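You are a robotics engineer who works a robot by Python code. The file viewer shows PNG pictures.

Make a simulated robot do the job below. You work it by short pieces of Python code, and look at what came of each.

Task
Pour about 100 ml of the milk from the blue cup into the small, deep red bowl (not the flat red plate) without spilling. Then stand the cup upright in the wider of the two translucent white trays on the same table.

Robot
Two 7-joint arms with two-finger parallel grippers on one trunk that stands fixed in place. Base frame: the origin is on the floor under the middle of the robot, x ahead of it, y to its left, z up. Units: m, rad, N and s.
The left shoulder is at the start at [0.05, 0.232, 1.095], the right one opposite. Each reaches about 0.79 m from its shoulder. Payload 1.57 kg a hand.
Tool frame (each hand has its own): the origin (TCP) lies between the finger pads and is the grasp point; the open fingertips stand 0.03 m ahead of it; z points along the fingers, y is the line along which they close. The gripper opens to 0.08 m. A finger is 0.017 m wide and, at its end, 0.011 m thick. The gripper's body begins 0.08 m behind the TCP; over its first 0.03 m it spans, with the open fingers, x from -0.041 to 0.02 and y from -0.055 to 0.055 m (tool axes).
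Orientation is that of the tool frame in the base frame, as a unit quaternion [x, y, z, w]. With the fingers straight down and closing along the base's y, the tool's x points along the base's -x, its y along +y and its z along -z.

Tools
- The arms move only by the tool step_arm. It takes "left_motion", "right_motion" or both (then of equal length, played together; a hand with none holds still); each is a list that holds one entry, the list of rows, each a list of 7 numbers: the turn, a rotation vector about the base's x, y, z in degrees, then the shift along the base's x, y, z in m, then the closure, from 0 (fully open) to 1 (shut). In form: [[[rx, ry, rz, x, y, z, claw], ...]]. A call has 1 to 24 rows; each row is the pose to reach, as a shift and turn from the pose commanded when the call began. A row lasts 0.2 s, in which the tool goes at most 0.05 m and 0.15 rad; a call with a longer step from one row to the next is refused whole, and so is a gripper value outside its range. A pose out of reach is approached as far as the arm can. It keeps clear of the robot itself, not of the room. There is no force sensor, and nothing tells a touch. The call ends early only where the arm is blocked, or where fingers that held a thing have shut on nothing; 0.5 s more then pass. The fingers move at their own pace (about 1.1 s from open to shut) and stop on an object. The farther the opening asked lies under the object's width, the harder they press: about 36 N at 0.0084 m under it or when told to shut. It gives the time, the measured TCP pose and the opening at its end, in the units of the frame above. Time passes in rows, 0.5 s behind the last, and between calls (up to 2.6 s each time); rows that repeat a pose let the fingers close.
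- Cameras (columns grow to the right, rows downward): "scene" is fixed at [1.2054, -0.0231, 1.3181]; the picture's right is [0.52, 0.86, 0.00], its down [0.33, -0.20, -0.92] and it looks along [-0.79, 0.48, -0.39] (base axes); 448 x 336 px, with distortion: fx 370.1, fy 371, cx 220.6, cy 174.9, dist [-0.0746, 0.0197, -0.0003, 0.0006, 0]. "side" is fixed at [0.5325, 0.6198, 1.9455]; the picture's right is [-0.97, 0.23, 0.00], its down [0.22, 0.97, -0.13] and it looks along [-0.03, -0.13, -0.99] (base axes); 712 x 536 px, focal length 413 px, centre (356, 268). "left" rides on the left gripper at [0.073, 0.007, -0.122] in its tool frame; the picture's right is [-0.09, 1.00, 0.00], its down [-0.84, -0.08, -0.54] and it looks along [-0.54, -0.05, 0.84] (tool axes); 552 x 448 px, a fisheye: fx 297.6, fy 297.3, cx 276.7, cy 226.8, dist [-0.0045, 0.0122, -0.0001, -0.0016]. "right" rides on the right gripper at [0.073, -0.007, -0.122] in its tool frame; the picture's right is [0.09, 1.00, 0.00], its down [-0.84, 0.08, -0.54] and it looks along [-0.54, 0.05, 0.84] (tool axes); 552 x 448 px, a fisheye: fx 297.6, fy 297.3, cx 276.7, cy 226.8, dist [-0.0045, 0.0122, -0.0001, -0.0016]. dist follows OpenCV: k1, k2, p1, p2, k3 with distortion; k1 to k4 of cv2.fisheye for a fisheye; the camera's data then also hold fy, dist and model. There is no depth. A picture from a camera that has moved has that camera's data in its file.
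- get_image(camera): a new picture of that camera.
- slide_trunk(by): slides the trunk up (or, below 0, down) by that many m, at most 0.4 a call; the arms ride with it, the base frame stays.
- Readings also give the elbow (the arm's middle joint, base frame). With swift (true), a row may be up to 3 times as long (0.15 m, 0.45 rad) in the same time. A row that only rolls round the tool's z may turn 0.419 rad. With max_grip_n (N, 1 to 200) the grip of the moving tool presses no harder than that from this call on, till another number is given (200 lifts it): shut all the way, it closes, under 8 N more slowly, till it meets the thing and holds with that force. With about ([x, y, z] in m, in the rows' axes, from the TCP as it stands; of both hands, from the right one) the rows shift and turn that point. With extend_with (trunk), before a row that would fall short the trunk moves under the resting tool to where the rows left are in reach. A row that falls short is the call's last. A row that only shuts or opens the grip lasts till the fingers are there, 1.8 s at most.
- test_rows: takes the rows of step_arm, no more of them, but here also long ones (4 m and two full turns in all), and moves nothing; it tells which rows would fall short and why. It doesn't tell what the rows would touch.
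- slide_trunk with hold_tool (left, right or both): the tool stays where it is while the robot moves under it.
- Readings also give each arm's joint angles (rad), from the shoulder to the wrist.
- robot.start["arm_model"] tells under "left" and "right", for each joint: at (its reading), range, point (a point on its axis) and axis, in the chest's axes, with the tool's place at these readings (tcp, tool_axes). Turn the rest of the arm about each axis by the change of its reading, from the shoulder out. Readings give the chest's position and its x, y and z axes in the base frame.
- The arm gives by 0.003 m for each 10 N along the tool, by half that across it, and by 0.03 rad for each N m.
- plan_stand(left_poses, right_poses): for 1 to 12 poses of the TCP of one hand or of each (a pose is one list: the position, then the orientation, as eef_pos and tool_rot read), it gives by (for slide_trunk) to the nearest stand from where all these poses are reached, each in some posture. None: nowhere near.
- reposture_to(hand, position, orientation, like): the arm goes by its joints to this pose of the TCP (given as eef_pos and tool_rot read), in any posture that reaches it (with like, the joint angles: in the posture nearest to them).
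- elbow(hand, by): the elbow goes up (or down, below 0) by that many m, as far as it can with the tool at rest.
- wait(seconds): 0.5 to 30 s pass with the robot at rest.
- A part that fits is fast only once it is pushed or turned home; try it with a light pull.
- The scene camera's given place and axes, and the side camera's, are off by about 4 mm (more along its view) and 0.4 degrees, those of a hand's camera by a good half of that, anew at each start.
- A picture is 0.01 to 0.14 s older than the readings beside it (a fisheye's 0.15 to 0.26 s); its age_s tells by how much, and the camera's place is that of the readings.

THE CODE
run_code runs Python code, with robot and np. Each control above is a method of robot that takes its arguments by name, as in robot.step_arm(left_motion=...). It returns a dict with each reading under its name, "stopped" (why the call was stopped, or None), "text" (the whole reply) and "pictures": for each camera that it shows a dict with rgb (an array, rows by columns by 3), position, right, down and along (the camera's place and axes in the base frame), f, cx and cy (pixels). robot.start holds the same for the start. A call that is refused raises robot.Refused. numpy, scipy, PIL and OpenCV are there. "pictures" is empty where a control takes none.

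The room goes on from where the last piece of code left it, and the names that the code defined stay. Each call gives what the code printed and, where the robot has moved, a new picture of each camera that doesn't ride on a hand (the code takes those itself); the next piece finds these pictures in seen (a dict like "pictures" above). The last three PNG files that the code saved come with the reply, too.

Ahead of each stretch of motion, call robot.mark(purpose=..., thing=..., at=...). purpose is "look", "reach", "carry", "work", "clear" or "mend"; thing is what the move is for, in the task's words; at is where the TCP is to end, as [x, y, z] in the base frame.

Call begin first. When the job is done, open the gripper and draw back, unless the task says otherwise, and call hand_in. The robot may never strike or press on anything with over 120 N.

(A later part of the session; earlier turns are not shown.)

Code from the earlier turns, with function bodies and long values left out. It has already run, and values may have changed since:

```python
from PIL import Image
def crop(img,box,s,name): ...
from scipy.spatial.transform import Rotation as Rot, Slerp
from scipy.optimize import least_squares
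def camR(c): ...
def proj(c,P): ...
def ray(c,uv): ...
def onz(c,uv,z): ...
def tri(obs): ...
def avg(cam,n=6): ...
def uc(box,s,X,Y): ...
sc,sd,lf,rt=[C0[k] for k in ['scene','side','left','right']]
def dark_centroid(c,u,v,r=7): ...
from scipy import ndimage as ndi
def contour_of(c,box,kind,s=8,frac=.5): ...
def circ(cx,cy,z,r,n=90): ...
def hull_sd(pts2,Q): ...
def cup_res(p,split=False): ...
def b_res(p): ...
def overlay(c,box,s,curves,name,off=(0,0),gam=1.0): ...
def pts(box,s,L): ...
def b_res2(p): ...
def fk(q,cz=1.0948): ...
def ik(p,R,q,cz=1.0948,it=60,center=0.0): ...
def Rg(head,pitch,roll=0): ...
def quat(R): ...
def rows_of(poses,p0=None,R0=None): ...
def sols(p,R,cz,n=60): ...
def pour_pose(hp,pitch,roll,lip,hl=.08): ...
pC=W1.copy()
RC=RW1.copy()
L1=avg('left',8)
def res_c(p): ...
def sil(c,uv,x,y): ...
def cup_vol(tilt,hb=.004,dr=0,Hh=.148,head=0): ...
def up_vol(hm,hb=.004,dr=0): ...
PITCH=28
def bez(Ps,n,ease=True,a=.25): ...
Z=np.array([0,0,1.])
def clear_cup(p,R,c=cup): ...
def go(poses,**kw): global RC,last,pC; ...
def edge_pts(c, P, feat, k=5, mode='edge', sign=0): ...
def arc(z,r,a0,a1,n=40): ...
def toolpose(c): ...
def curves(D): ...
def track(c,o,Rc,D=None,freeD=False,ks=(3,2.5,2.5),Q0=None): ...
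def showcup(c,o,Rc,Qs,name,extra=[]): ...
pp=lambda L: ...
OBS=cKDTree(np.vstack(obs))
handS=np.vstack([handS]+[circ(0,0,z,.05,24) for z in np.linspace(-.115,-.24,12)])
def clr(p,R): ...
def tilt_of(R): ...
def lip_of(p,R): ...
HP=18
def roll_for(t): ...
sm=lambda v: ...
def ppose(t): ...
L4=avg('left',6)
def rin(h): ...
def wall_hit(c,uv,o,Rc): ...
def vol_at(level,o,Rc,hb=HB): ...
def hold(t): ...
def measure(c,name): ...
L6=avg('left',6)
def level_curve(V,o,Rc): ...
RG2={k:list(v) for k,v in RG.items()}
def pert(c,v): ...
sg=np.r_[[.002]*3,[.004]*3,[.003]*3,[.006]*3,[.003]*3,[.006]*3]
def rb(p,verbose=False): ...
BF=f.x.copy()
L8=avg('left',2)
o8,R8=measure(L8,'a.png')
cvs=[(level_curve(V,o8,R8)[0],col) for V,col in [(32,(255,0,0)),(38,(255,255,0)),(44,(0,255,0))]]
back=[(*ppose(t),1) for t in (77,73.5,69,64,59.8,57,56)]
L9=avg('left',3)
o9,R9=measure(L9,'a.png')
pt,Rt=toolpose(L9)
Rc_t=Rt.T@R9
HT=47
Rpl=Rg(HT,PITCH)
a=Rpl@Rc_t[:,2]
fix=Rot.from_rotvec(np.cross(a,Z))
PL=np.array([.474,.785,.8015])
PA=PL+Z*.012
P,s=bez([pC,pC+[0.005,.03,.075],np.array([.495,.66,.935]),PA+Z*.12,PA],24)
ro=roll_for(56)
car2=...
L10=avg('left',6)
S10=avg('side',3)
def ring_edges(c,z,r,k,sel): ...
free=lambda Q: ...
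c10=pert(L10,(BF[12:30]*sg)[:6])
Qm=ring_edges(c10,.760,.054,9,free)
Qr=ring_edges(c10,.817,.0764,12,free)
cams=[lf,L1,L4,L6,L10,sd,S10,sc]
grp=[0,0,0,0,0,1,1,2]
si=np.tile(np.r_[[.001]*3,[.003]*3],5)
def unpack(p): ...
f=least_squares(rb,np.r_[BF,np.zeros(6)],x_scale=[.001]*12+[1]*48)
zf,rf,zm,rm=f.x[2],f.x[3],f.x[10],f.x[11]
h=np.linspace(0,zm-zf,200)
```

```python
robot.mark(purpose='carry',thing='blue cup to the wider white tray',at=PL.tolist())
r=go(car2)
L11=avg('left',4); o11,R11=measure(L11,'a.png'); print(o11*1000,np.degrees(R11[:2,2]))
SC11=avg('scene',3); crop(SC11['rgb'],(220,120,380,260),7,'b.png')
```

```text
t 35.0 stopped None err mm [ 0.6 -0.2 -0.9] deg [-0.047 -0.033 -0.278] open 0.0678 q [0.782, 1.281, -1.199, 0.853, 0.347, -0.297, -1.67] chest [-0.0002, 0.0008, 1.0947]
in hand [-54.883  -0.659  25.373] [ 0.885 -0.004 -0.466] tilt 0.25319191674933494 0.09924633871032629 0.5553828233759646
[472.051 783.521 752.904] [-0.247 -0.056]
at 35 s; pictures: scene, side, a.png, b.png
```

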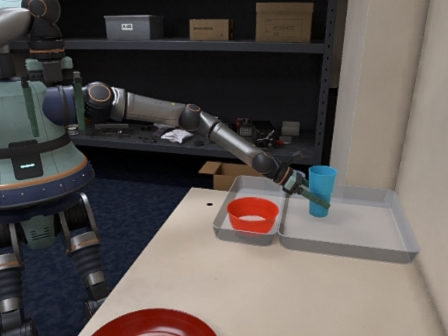

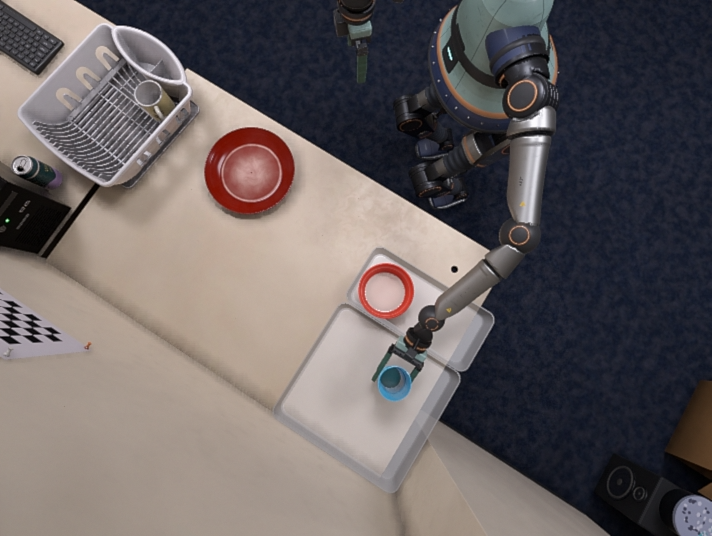

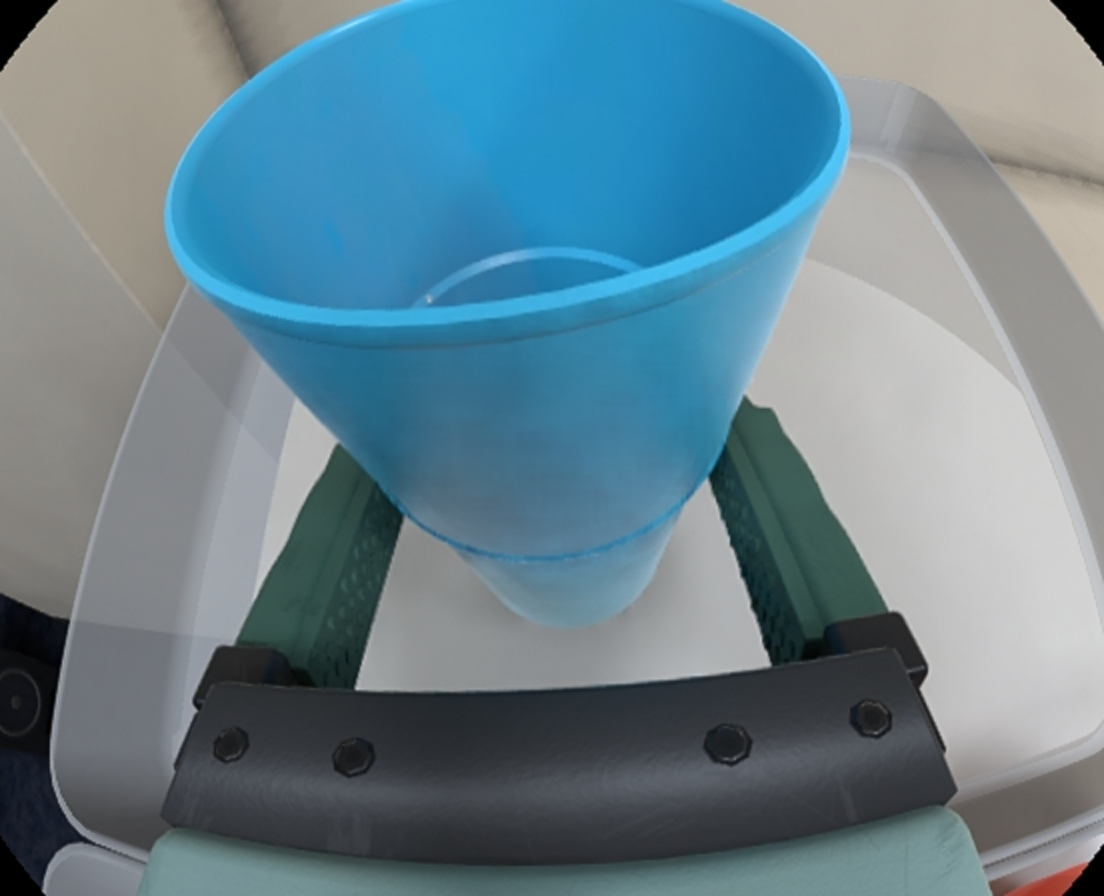

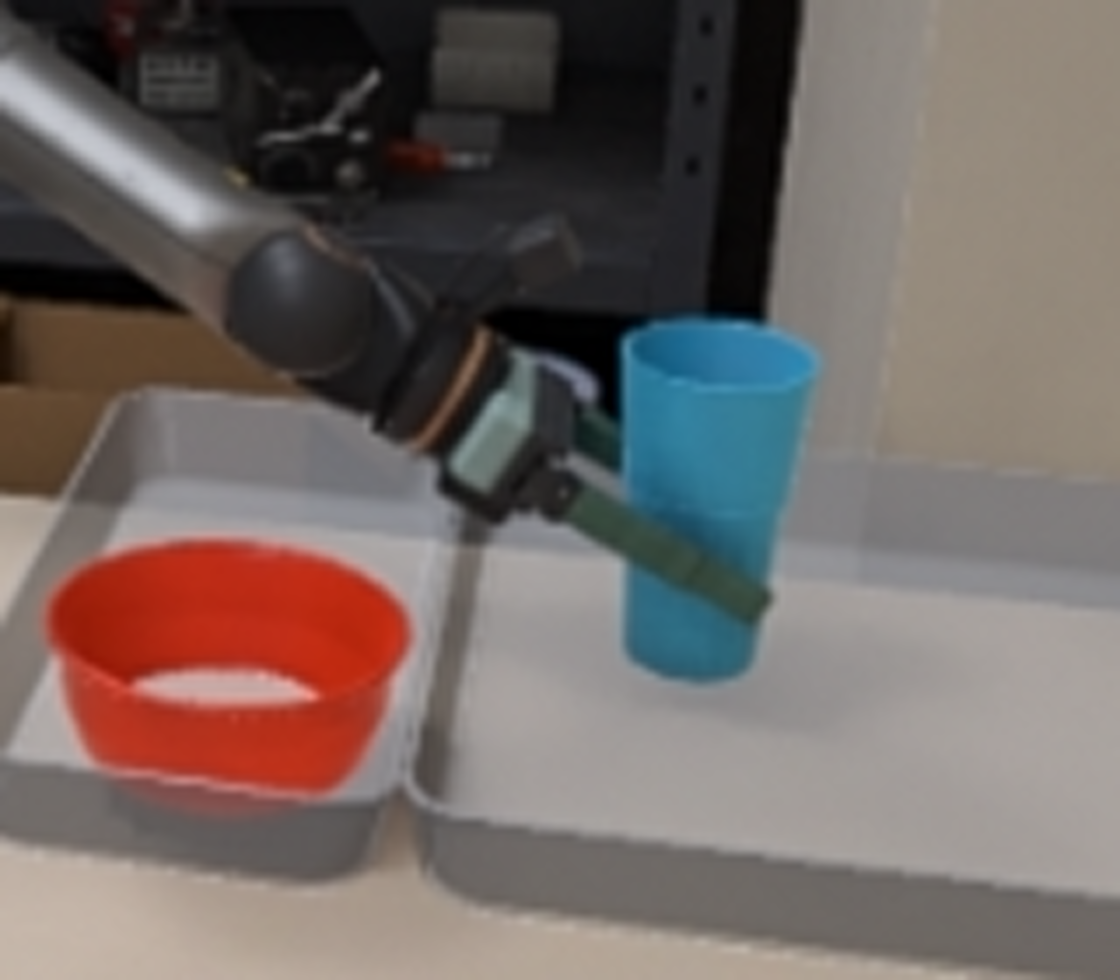

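```python
r=go([(PA-Z*d,RC,1) for d in (.003,.0065,.009,.011,.012)])
L12=avg('left',4); o12,R12=measure(L12,'a.png'); print(o12*1000,np.degrees(R12[:2,2]))
SC12=avg('scene',3); crop(SC12['rgb'],(220,120,380,260),7,'b.png')
```

```text
t 36.1 stopped None err mm [0.8 0.1 2.5] deg [-0.078 -0.111 -0.149] open 0.0678 q [0.763, 1.251, -1.185, 0.812, 0.311, -0.276, -1.641] chest [-0.0004, 0.0005, 1.0947]
in hand [-54.975  -0.509  25.263] [ 0.885 -0.005 -0.465] tilt 0.2524529616560246 0.08688144188199765 0.5381538531317176
[471.881 782.863 742.936] [-0.246  0.055]
at 36 s; pictures: scene, side, a.png, b.png
```

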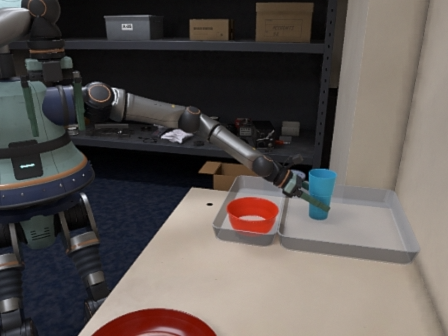

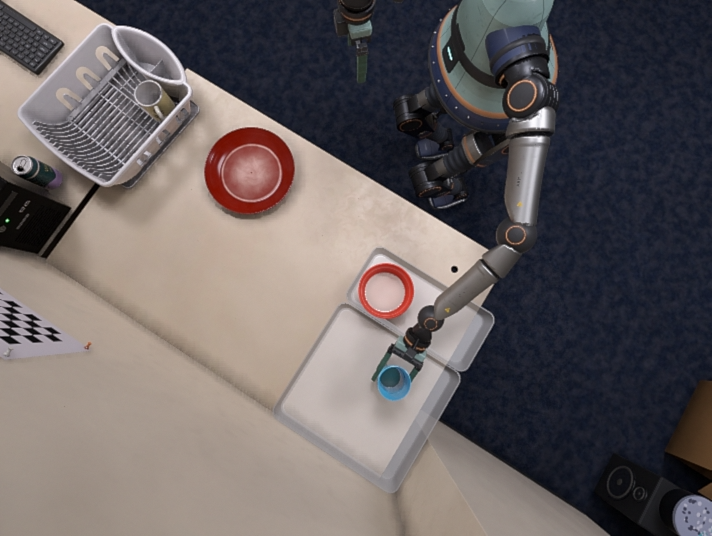

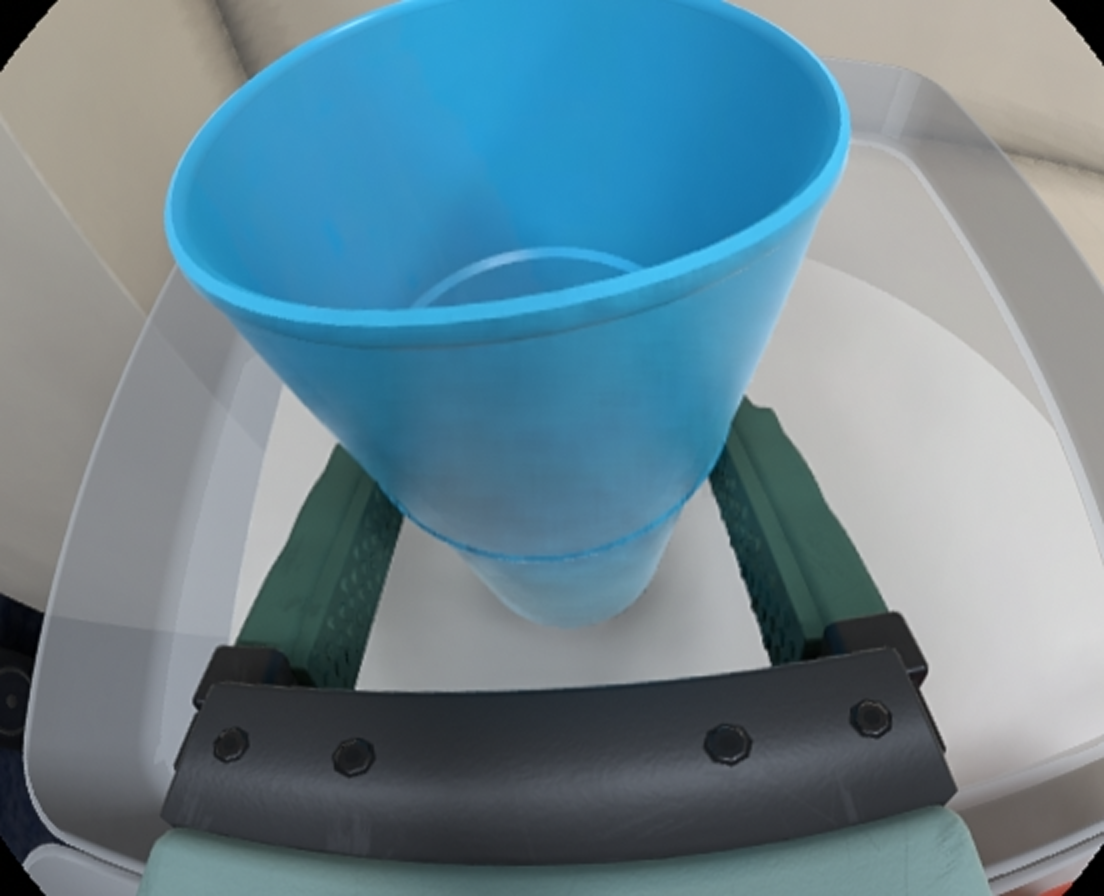

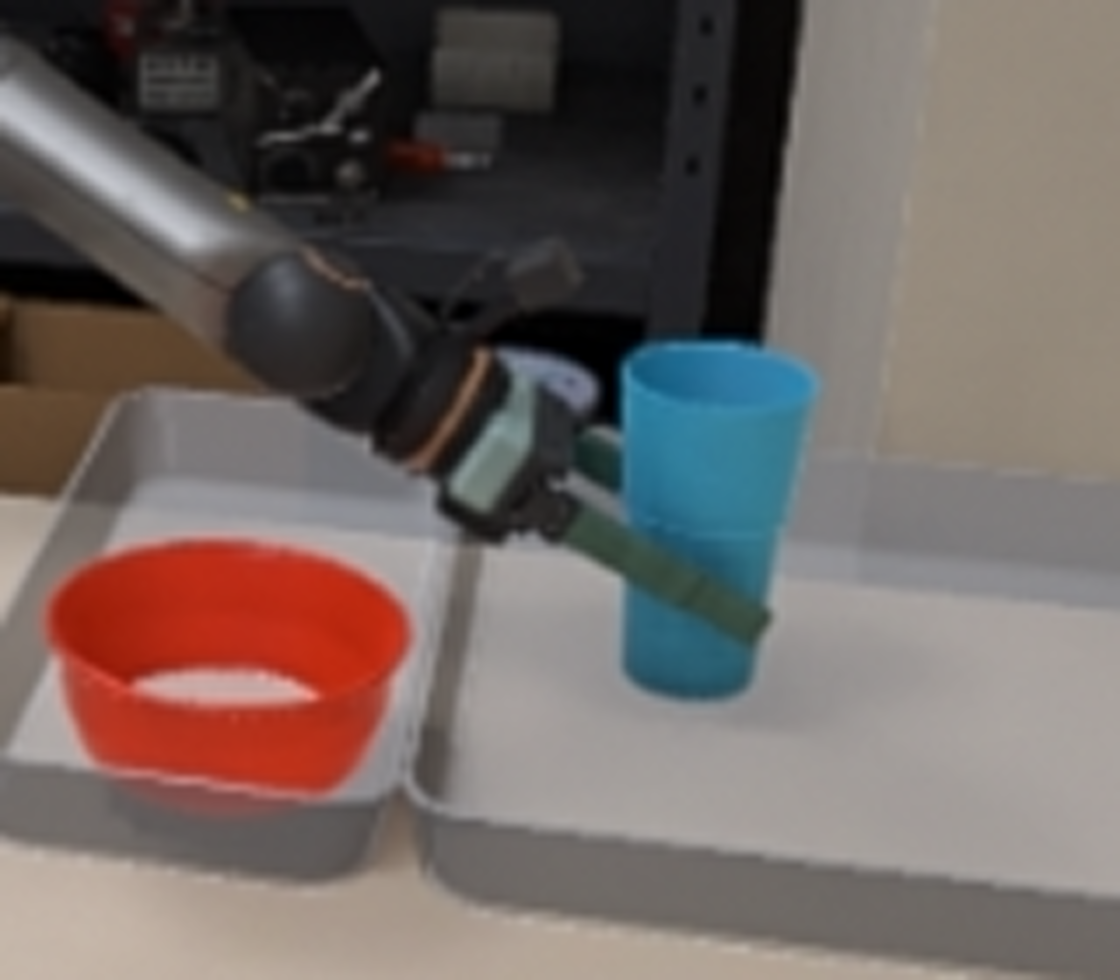

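```python
L13=avg('left',4); o13,R13=measure(L13,'a.png'); print(o13*1000,np.degrees(R13[:2,2]),(toolpose(L13)[0]-pC)*1000)
zt_=RC[:,2]; END=pC-zt_*.17+Z*.05
P,s=bez([pC,pC-zt_*.08,pC-zt_*.13,END],11)
ret=[(p,RC.copy(),0) for p in P]
print([(round(clear_cup(p,R,o13)*1000,1),round(OBS.query(handS@R.T+p)[0].min()*1000)) for p,R,_ in ret])
print(robot.test_rows(left_motion=rows_of(ret))['text'])
```

```text
in hand [-55.004  -0.465  25.221] [ 0.885 -0.006 -0.465] tilt 0.2577959761786227 0.08688144188199765 0.5601451030505871
[471.878 782.797 742.93 ] [-0.245  0.079] [ 0.427 -0.306  1.859]
[(np.float64(5.5), 22), (np.float64(5.5), 22), (np.float64(5.5), 19), (np.float64(8.0), 20), (np.float64(18.2), 26), (np.float64(34.0), 42), (np.float64(49.0), 60), (np.float64(72.2), 69), (np.float64(375.6), 79), (np.float64(1120.4), 88), (np.float64(1122.5), 91)]
every row is in reach
at 36 s; pictures: scene, side, a.png
```

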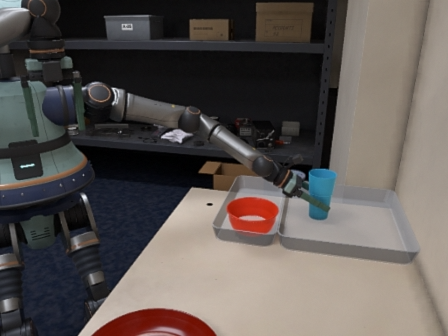

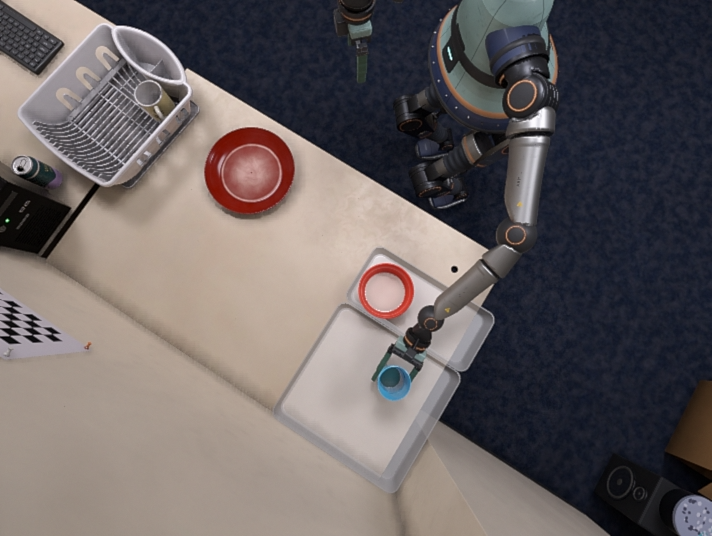

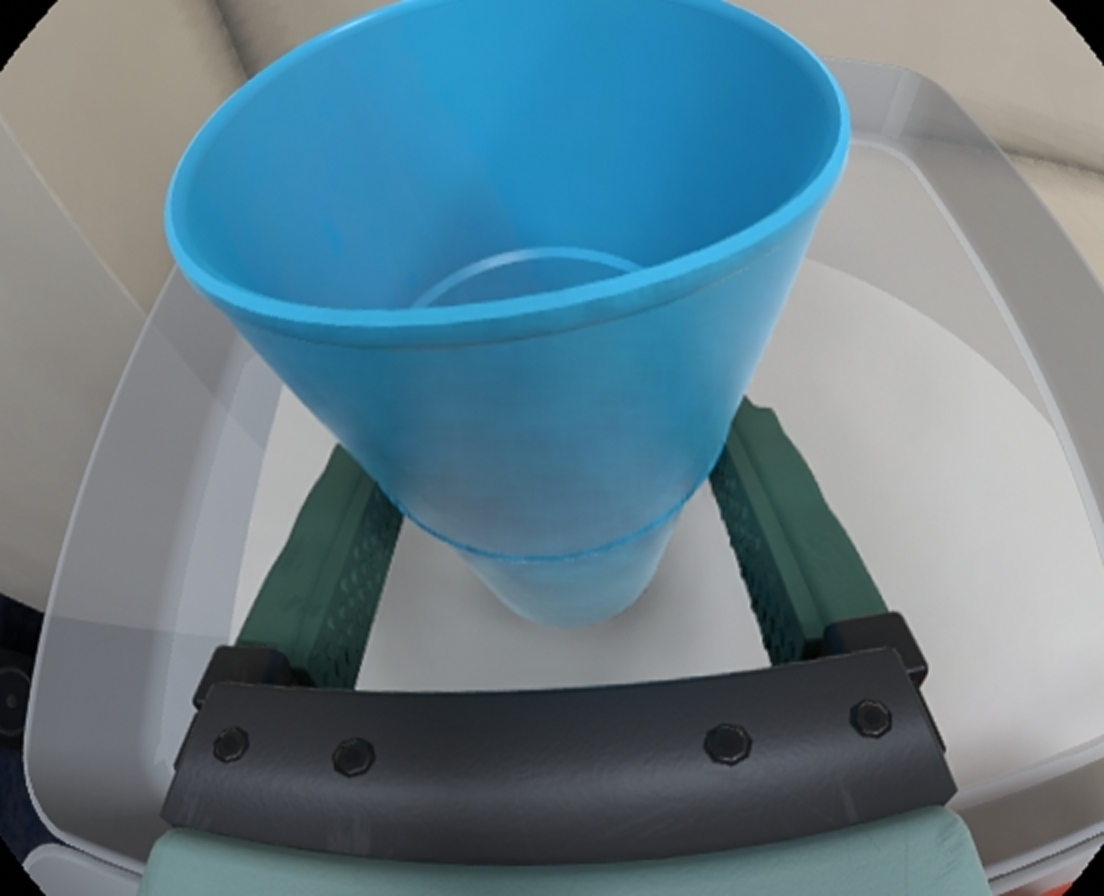

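```python
robot.mark(purpose='clear',thing='blue cup',at=END.tolist())
r=go([(pC,RC,0)])
if r['left_opening']>.078: r=go(ret)
LF=avg('left',3); crop(LF['rgb'],(0,0,552,448),2,'a.png')
SF=avg('side',3); SCF=avg('scene',3)
Image.fromarray(np.hstack([overlay(c,(260,190,510,500),3,[],None) for c in (sd,SF)])).save('b.png')
crop(SCF['rgb'],(170,130,430,320),5,'c.png')
```

```text
t 36.8 stopped None err mm [-1.  -0.1 -0.1] deg [-0.078 -0.111 -0.149] open 0.0801 q [0.757, 1.25, -1.18, 0.812, 0.302, -0.276, -1.632] chest [-0.0004, 0.0006, 1.0947]
t 39.2 stopped None err mm [ 0.236 -1.122 -0.699] deg [-0.132 -0.135 -0.059] open 0.0801 q [0.6, 1.963, -1.145, 1.906, 0.258, -0.681, -1.244] chest [-0.0004, 0.0006, 1.0946]
at 39 s; pictures: scene, side, a.png, b.png, c.png
```

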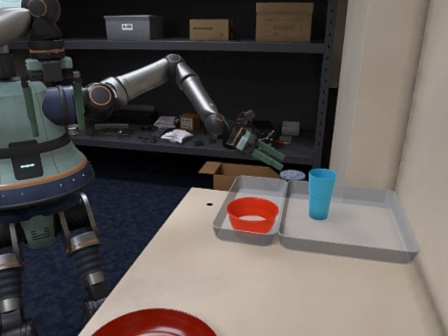

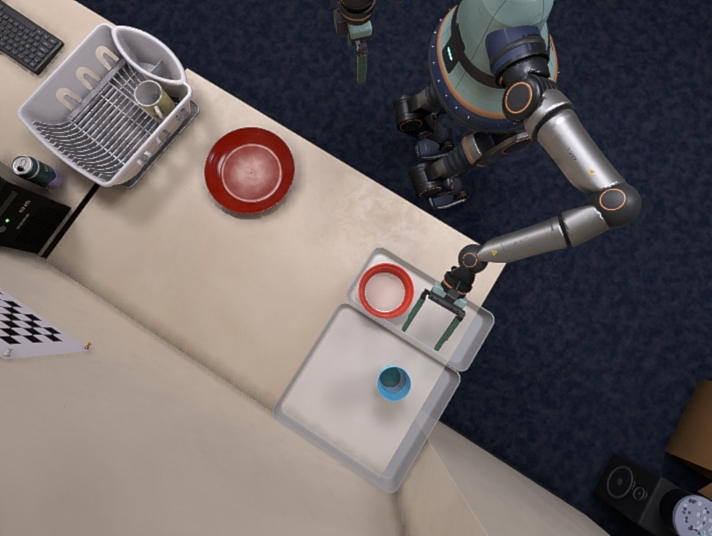

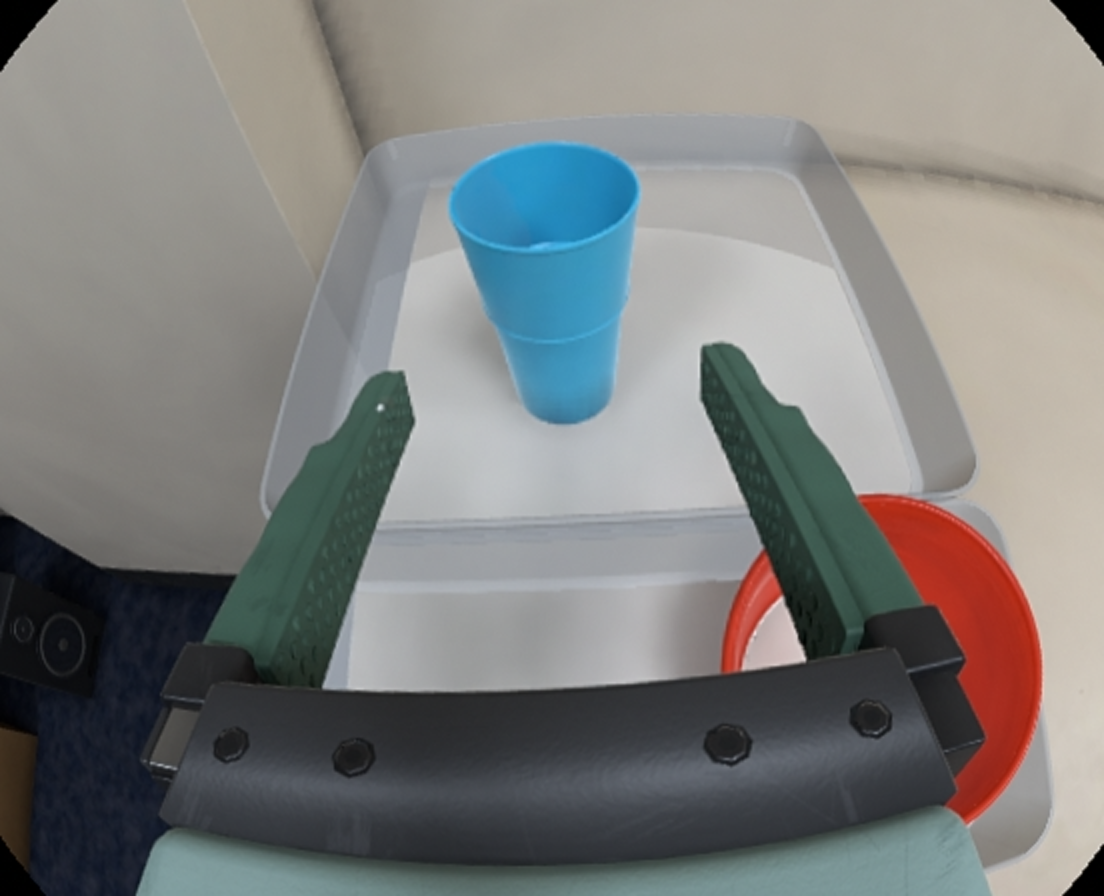

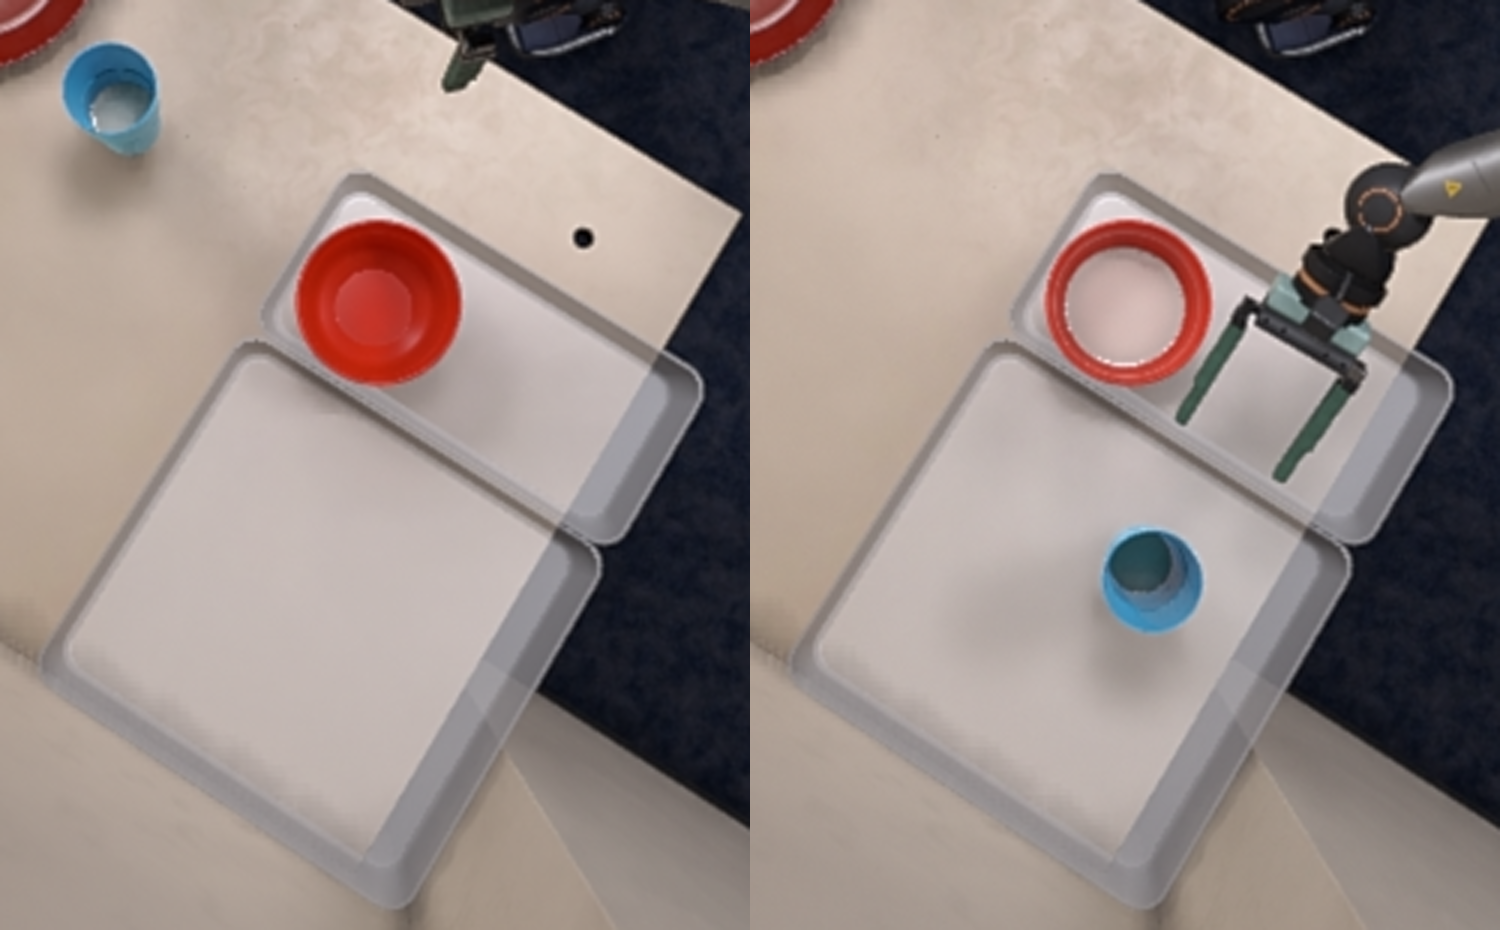

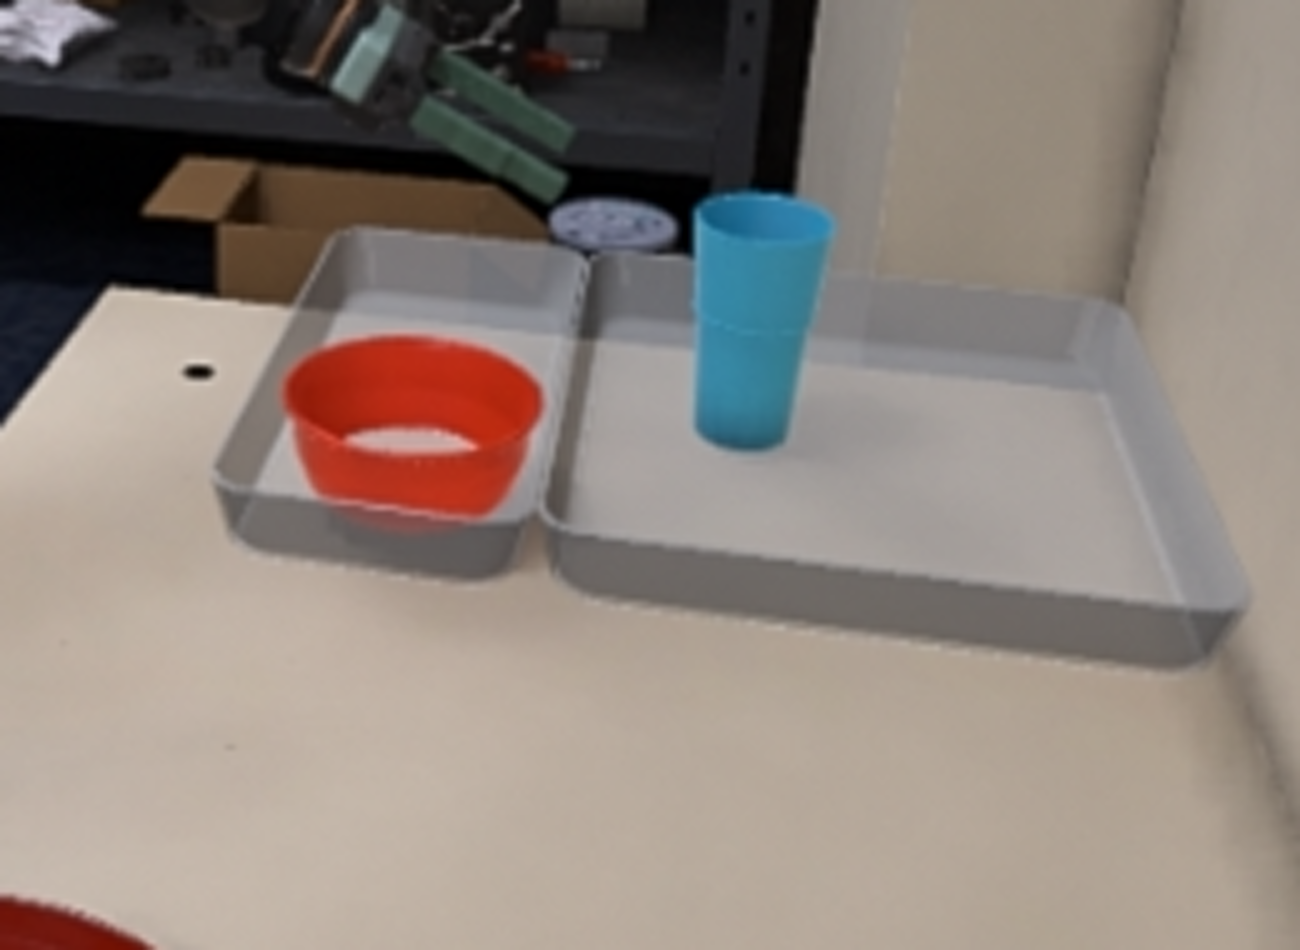

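Request:
hand_in()

```text
Handed in.
```

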